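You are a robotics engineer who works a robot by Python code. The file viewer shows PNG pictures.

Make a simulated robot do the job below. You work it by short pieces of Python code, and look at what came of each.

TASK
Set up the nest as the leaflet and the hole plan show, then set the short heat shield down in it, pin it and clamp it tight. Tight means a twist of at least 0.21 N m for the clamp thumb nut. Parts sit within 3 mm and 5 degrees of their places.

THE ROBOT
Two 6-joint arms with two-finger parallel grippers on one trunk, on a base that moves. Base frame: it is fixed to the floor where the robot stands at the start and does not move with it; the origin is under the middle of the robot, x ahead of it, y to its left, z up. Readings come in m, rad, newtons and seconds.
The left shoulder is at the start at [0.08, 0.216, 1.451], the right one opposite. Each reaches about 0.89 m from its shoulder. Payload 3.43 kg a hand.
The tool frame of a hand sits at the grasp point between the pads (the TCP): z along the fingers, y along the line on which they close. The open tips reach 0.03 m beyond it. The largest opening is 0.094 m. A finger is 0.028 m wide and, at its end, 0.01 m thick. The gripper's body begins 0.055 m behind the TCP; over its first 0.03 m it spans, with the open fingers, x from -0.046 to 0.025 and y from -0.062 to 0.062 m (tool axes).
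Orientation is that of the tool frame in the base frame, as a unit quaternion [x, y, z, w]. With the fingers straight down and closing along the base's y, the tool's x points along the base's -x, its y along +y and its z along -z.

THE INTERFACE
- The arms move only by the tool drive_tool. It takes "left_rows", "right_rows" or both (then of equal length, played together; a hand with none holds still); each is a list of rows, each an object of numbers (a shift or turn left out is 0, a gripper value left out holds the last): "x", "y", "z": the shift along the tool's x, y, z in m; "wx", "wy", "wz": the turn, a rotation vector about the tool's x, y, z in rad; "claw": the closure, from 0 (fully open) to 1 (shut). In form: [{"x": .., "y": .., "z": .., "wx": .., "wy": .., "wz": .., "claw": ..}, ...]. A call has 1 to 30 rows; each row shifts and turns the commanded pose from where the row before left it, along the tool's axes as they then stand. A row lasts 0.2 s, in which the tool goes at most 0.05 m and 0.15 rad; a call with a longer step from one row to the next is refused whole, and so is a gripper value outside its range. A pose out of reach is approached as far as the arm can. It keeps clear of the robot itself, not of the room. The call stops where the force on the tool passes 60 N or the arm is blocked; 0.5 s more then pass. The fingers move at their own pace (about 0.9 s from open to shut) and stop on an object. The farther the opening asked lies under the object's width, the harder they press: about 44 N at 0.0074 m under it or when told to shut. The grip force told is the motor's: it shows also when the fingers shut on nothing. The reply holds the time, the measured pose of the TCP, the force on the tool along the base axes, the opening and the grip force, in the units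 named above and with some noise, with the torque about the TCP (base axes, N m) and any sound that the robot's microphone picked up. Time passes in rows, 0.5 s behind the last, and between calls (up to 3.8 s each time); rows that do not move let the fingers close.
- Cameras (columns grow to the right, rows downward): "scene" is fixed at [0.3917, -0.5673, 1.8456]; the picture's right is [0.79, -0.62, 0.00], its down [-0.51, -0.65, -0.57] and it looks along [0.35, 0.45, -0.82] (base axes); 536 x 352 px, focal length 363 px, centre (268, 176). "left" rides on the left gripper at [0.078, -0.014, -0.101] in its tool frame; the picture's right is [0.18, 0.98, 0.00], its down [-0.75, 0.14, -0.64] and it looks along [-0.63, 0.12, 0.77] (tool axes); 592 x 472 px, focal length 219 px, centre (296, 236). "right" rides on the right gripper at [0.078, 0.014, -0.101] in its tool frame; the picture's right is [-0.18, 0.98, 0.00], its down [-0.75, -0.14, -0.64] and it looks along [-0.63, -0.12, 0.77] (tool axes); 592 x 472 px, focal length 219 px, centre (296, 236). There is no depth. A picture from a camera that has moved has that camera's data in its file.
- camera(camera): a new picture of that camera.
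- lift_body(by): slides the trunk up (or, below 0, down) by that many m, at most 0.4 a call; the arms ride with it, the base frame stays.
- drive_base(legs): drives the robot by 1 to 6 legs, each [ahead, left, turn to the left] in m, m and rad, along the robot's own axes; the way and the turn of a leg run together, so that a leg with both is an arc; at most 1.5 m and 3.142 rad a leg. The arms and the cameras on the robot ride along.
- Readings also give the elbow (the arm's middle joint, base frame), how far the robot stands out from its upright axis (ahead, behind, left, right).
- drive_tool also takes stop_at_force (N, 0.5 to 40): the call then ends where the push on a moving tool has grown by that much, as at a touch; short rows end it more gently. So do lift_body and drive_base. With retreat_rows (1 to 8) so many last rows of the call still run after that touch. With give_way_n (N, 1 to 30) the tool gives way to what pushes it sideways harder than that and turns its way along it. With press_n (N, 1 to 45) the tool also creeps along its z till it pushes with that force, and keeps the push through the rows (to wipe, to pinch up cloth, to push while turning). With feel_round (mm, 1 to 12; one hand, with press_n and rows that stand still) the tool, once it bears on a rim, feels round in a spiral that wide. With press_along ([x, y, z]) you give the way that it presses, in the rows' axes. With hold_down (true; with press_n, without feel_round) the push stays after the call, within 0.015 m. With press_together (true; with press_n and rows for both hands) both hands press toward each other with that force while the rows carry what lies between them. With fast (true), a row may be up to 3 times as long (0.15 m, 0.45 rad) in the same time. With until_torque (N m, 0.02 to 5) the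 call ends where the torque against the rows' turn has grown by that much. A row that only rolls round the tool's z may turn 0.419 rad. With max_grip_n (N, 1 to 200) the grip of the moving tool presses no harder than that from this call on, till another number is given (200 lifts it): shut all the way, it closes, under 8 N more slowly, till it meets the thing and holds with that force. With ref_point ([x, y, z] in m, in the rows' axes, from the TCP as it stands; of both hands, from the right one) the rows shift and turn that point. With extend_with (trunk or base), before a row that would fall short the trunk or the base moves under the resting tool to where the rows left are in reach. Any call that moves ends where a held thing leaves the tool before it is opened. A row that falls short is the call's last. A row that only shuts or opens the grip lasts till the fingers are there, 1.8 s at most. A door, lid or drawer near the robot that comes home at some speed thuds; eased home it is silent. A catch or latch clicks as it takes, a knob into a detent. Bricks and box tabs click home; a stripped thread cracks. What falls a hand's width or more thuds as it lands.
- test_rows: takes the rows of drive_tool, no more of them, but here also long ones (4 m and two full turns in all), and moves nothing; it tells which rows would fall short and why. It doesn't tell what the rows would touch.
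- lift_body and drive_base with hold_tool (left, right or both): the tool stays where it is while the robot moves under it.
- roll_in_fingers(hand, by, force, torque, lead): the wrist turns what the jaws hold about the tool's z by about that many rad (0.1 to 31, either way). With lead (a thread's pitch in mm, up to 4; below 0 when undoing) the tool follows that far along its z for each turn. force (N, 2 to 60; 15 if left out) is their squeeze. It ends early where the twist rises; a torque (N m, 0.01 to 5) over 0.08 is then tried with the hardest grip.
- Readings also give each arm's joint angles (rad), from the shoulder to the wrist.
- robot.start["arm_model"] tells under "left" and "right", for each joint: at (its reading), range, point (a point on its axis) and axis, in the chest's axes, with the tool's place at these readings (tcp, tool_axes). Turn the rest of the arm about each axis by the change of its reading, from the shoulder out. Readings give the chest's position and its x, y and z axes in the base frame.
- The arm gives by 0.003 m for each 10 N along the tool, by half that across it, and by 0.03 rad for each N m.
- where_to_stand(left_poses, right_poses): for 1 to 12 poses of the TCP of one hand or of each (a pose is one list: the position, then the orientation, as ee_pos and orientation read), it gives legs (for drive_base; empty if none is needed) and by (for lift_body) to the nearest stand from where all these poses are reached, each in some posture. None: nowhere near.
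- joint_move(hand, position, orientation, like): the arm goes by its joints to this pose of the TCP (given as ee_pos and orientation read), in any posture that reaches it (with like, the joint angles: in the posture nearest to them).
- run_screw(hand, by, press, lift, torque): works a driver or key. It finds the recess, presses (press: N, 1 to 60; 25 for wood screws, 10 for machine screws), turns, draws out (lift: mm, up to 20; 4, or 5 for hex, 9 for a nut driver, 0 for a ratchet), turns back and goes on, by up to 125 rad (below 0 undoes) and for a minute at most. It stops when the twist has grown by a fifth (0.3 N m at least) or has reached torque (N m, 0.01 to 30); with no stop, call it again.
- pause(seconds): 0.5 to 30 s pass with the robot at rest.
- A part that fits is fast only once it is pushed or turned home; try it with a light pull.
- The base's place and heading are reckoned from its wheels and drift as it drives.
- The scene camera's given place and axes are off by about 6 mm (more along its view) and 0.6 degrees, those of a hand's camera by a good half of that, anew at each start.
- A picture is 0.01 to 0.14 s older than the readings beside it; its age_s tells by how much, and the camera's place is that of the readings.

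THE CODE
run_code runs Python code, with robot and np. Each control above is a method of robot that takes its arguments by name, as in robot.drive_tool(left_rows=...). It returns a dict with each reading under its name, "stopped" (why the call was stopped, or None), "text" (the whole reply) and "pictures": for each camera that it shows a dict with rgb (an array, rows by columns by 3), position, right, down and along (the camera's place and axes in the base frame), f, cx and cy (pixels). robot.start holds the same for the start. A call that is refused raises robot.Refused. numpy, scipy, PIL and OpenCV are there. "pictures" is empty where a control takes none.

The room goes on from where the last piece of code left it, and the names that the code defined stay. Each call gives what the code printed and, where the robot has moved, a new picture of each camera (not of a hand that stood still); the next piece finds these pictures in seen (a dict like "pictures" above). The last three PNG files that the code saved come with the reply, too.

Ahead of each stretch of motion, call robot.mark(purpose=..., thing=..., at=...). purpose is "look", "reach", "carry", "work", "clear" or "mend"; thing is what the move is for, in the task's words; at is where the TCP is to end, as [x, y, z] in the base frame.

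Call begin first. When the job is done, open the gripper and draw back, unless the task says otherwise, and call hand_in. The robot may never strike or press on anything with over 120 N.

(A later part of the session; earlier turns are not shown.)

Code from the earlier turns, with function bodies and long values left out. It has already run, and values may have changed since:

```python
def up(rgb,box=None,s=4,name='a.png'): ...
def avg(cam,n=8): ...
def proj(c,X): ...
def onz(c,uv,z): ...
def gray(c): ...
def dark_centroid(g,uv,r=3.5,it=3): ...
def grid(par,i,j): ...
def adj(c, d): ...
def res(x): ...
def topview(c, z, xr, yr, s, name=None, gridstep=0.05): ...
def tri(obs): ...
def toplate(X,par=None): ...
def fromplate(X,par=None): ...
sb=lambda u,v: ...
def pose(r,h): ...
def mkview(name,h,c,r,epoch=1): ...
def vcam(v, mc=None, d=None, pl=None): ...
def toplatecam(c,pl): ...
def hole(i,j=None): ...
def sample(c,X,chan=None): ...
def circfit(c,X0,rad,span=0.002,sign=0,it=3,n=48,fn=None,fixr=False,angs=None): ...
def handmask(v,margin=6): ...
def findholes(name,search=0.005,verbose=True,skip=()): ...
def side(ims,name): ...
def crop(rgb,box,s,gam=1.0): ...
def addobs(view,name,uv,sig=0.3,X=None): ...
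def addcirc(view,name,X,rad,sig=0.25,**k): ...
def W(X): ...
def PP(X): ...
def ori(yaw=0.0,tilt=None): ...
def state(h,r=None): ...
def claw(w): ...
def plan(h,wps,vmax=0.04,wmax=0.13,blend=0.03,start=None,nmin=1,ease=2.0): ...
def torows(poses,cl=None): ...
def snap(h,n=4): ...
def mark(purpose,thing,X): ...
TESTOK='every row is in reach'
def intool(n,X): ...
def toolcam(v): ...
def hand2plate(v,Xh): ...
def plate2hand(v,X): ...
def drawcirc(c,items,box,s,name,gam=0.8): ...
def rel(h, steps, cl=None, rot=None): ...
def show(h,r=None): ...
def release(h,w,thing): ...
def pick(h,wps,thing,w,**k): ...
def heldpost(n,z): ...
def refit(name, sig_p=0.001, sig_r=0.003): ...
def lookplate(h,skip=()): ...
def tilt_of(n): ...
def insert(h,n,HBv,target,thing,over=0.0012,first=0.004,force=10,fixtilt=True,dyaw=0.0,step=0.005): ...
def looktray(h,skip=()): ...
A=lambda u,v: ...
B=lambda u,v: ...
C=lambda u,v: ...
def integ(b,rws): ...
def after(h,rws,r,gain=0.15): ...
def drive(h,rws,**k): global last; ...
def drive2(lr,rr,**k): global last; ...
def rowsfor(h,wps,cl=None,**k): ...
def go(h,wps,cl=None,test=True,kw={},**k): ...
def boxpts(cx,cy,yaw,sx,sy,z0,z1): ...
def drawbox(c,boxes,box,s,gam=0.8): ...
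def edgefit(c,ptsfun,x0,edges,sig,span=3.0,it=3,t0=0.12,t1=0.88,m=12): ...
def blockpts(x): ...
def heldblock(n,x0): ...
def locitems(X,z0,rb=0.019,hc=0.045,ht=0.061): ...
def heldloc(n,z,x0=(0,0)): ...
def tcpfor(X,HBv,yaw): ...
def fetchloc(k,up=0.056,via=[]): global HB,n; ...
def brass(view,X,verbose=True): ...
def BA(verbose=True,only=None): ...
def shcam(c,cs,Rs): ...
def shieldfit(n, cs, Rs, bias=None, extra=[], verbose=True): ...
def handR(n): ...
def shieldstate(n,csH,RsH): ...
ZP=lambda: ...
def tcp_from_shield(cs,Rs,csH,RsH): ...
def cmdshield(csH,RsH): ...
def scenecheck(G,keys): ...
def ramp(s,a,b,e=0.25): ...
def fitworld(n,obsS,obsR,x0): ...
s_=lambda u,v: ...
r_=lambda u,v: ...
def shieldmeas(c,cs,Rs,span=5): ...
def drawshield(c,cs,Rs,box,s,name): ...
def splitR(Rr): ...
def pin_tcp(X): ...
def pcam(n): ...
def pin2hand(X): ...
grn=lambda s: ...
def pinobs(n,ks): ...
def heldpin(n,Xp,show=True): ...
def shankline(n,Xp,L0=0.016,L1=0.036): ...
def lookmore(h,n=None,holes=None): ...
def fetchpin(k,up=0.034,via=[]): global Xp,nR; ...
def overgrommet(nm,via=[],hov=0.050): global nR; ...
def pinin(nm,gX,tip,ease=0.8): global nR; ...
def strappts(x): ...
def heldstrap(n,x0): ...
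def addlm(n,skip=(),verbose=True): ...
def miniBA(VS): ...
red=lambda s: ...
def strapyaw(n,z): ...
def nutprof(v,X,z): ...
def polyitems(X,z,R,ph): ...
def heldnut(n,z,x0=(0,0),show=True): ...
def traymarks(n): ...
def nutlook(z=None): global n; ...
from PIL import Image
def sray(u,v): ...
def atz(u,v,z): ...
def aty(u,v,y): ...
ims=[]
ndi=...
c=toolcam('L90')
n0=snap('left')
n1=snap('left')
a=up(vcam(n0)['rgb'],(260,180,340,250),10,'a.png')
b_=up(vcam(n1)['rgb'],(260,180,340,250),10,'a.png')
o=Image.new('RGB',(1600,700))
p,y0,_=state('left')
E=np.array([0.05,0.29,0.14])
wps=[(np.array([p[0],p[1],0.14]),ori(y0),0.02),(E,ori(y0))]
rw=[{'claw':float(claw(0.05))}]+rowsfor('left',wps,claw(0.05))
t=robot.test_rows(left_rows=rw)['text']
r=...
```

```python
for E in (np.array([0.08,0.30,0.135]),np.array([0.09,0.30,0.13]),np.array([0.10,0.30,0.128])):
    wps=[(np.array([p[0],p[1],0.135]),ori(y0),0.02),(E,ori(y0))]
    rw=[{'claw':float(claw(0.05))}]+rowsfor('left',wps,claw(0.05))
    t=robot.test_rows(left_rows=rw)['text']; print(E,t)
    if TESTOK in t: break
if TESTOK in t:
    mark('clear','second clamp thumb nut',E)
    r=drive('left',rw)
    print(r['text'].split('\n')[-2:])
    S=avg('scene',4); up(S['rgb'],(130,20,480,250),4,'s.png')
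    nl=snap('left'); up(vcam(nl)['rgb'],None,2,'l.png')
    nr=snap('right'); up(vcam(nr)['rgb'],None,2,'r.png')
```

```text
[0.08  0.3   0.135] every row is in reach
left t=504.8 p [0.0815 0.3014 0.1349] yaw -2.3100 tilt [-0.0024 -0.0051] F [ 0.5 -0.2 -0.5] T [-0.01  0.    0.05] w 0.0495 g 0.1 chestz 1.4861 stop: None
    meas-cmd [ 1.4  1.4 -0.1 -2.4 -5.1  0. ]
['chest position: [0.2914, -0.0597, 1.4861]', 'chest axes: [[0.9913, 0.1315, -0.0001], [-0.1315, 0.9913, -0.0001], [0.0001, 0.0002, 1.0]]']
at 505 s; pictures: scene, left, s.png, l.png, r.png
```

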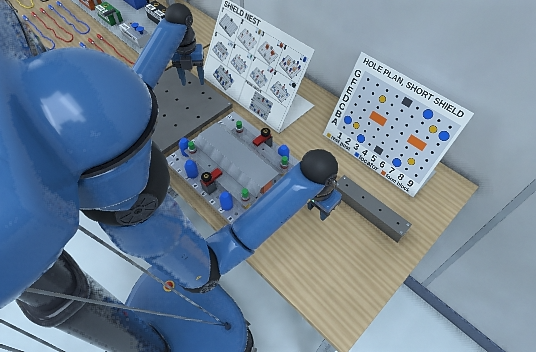

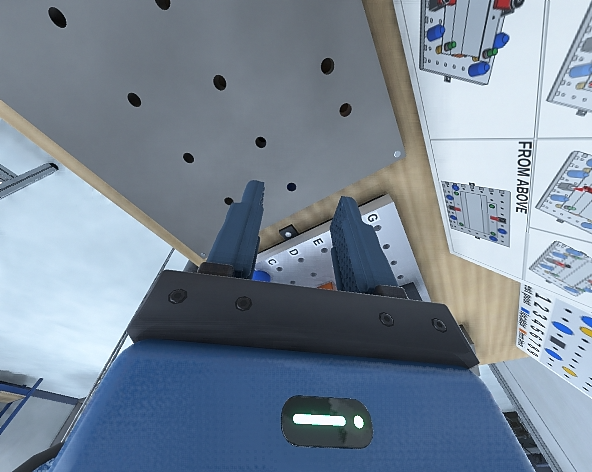

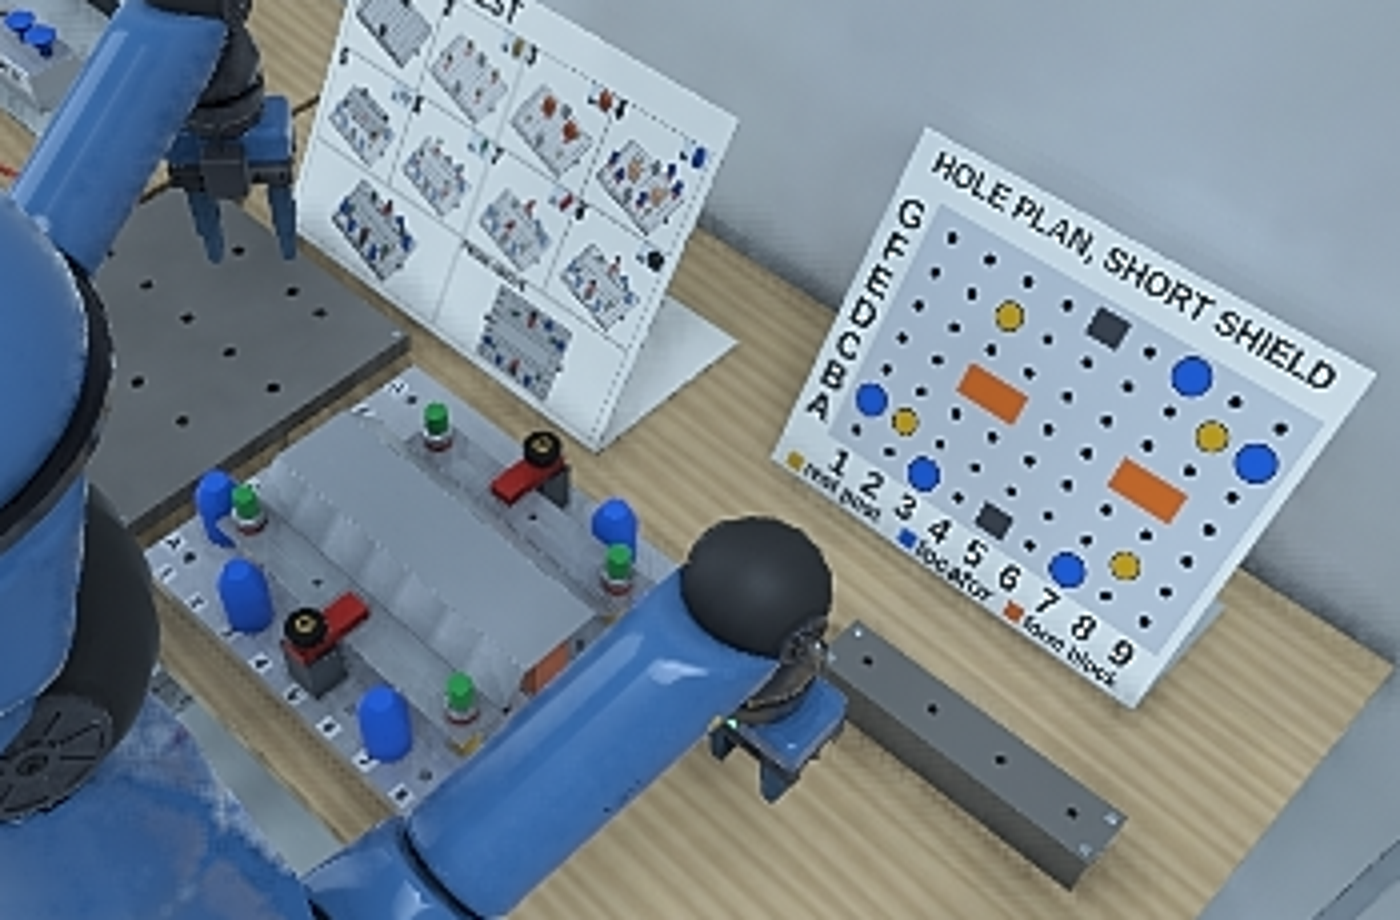

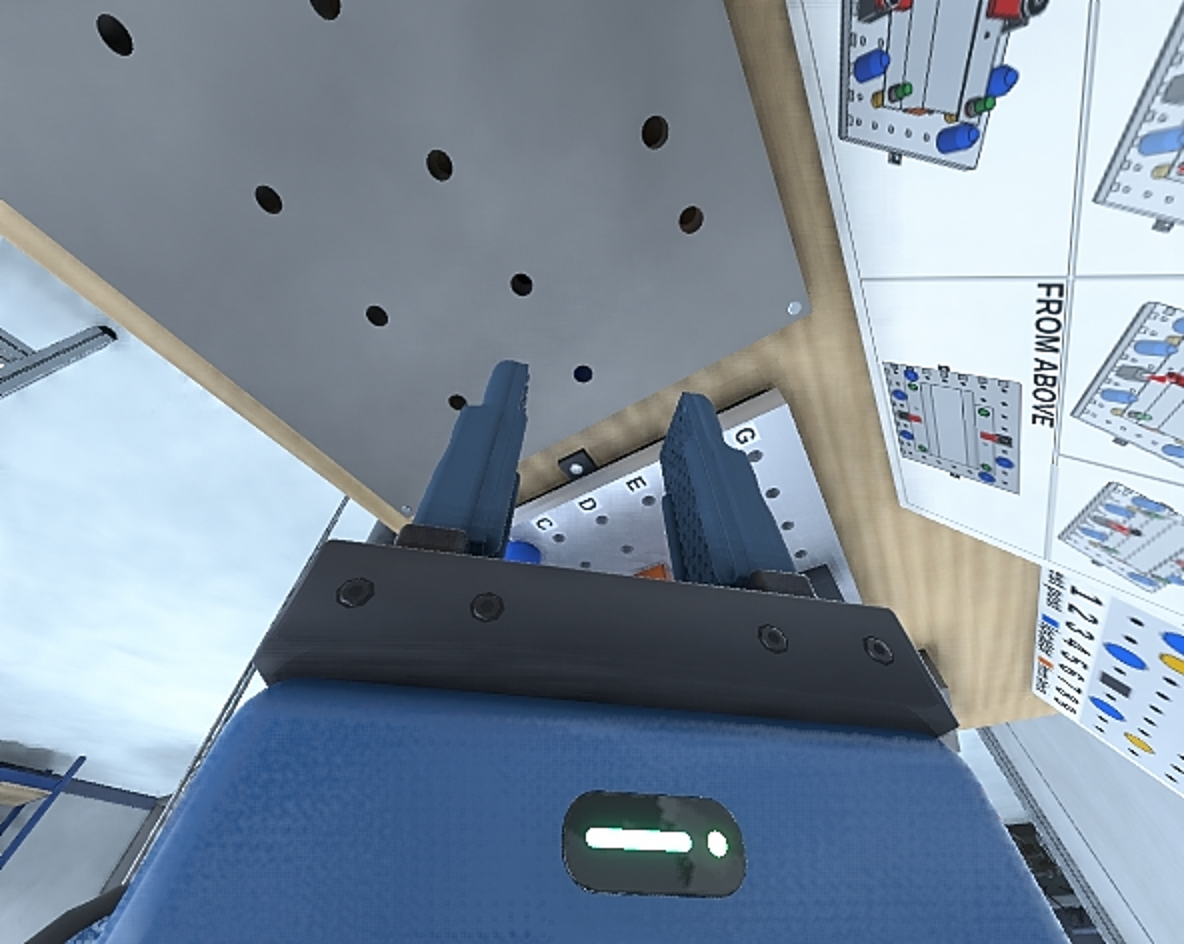

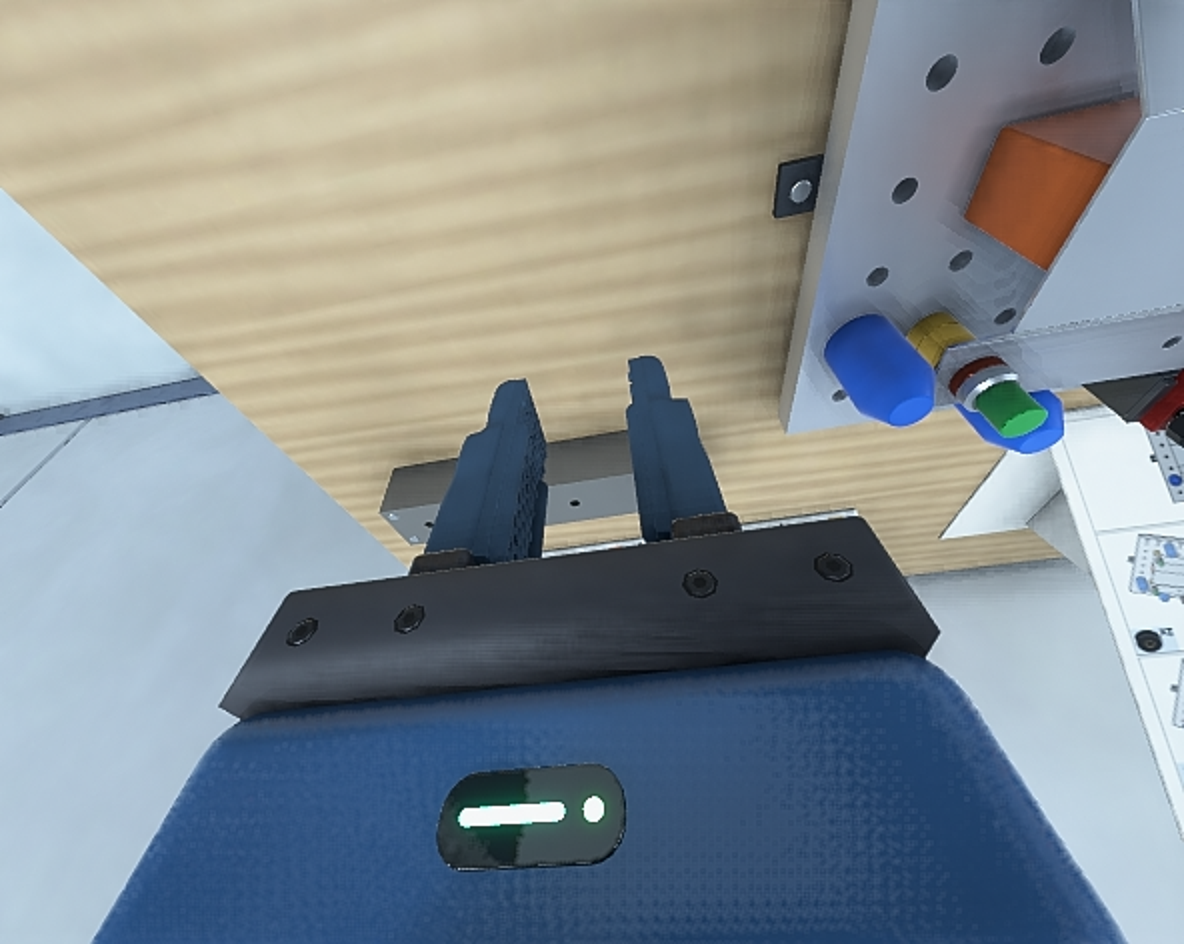

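```python
from PIL import ImageDraw
def topview(k,cx,z=0.054,s=10000,w=0.09,h=0.06):
    c=vcam(k); xs=np.arange(-w/2,w/2,1/s)+cx; ys=-np.arange(-h/2,h/2,1/s)
    X=np.stack([*np.meshgrid(xs,ys),np.full((len(ys),len(xs)),z)],-1); uv=proj(c,X.reshape(-1,3)).reshape(len(ys),len(xs),2)
    im=np.stack([ndi.map_coordinates(c['rgb'][...,i].astype(float),[uv[...,1],uv[...,0]],order=3) for i in range(3)],-1)
    im=Image.fromarray(np.clip(im,0,255).astype(np.uint8)); d=ImageDraw.Draw(im)
    for y in (-0.01,0.01): d.line([(0,(h/2-y)*s),(w*s,(h/2-y)*s)],fill=(0,255,0))
    return im
o=Image.new('RGB',(1800,1200))
for i,(k,cx) in enumerate([('L80',-0.105),('L81',-0.105),('L89',0.105),('L90',0.105)]): o.paste(topview(k,cx),(900*(i%2),600*(i//2)))
o.save('a.png')
up(S['rgb'],(170,105,310,225),9,'b.png')
```

```text
at 505 s; pictures: a.png, b.png
```

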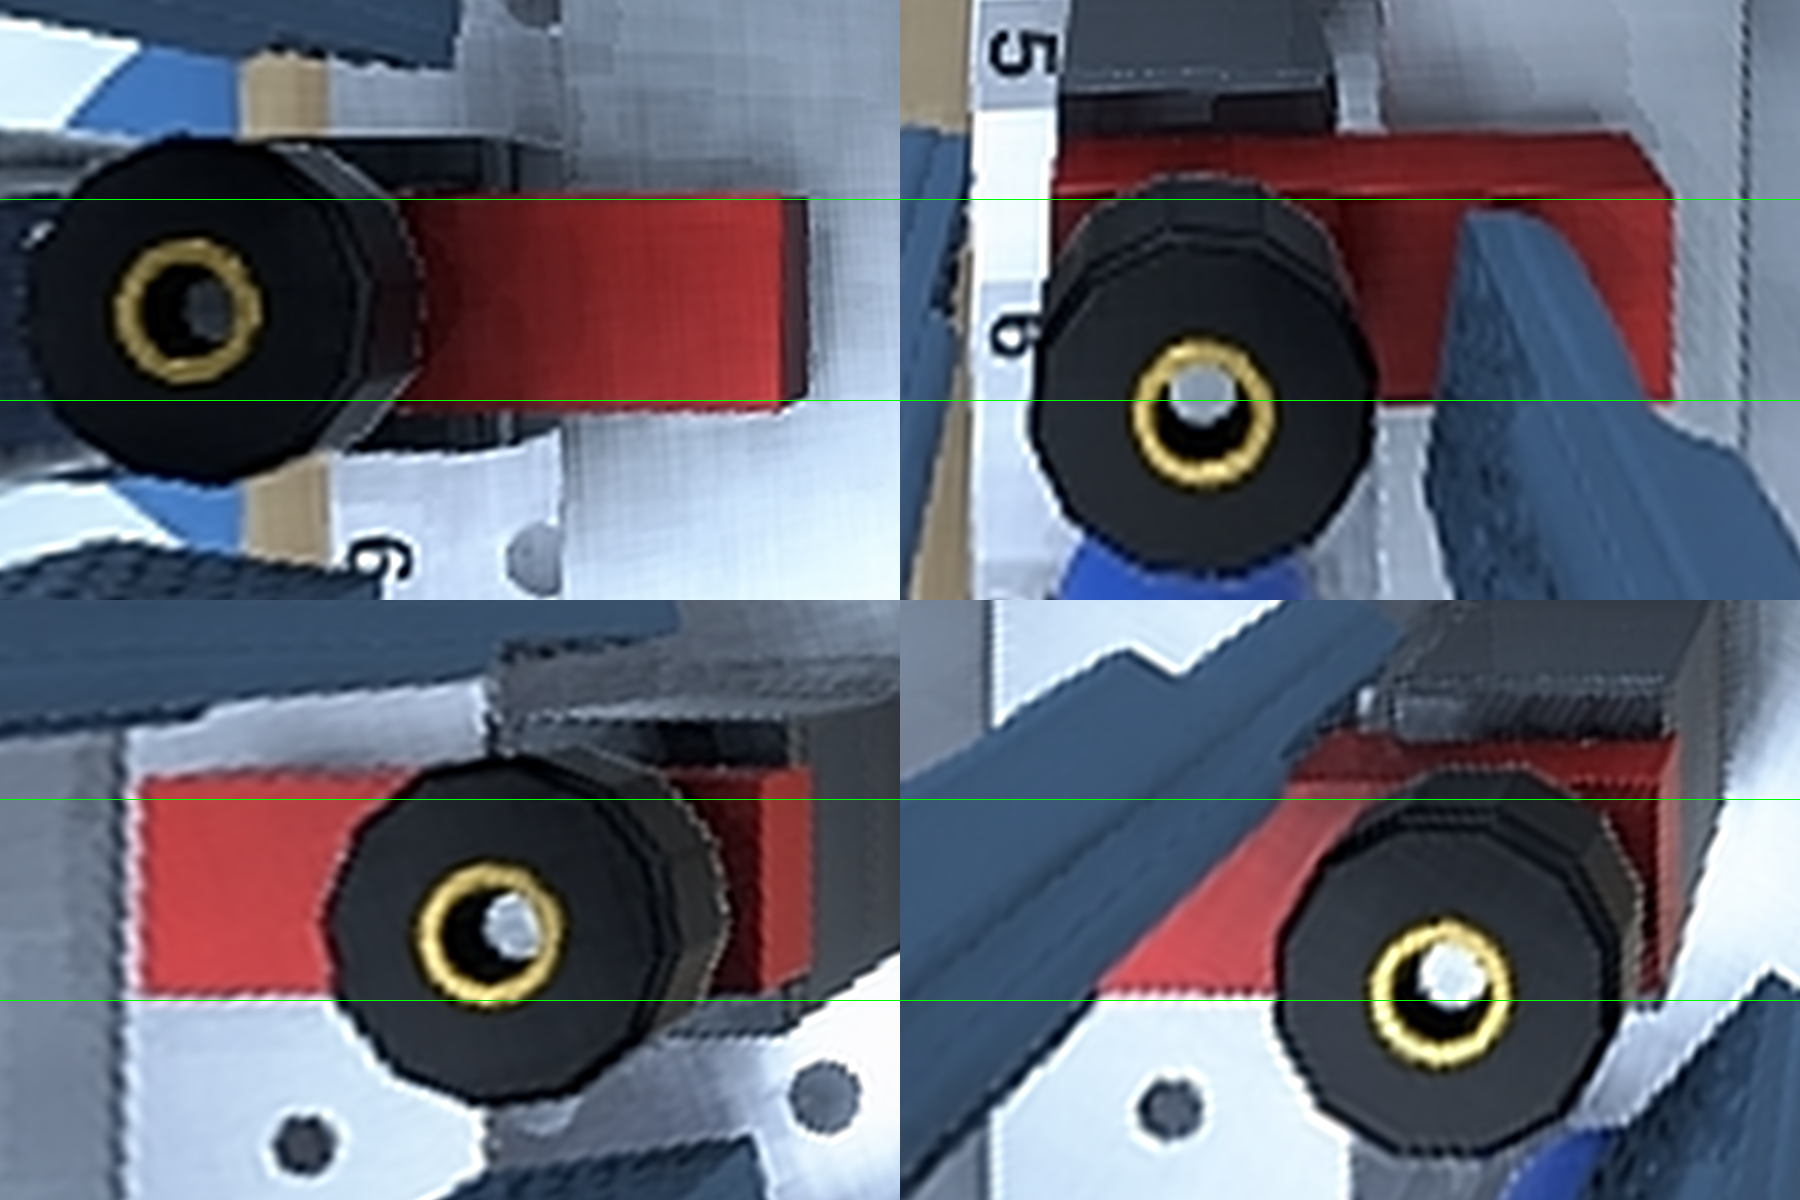

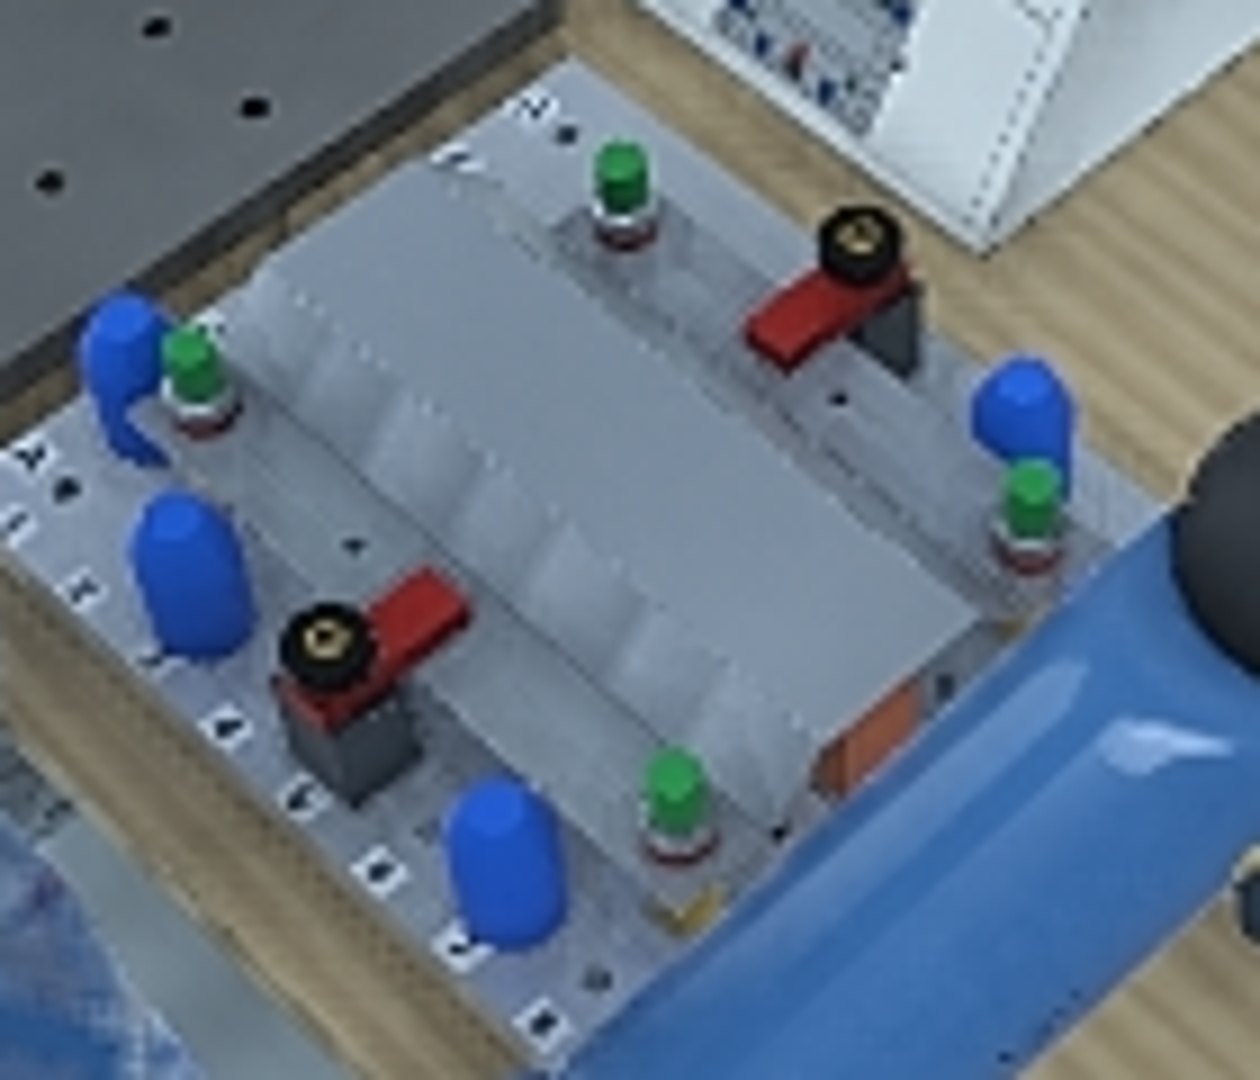

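Request:
hand_in()

```text
Handed in.
```

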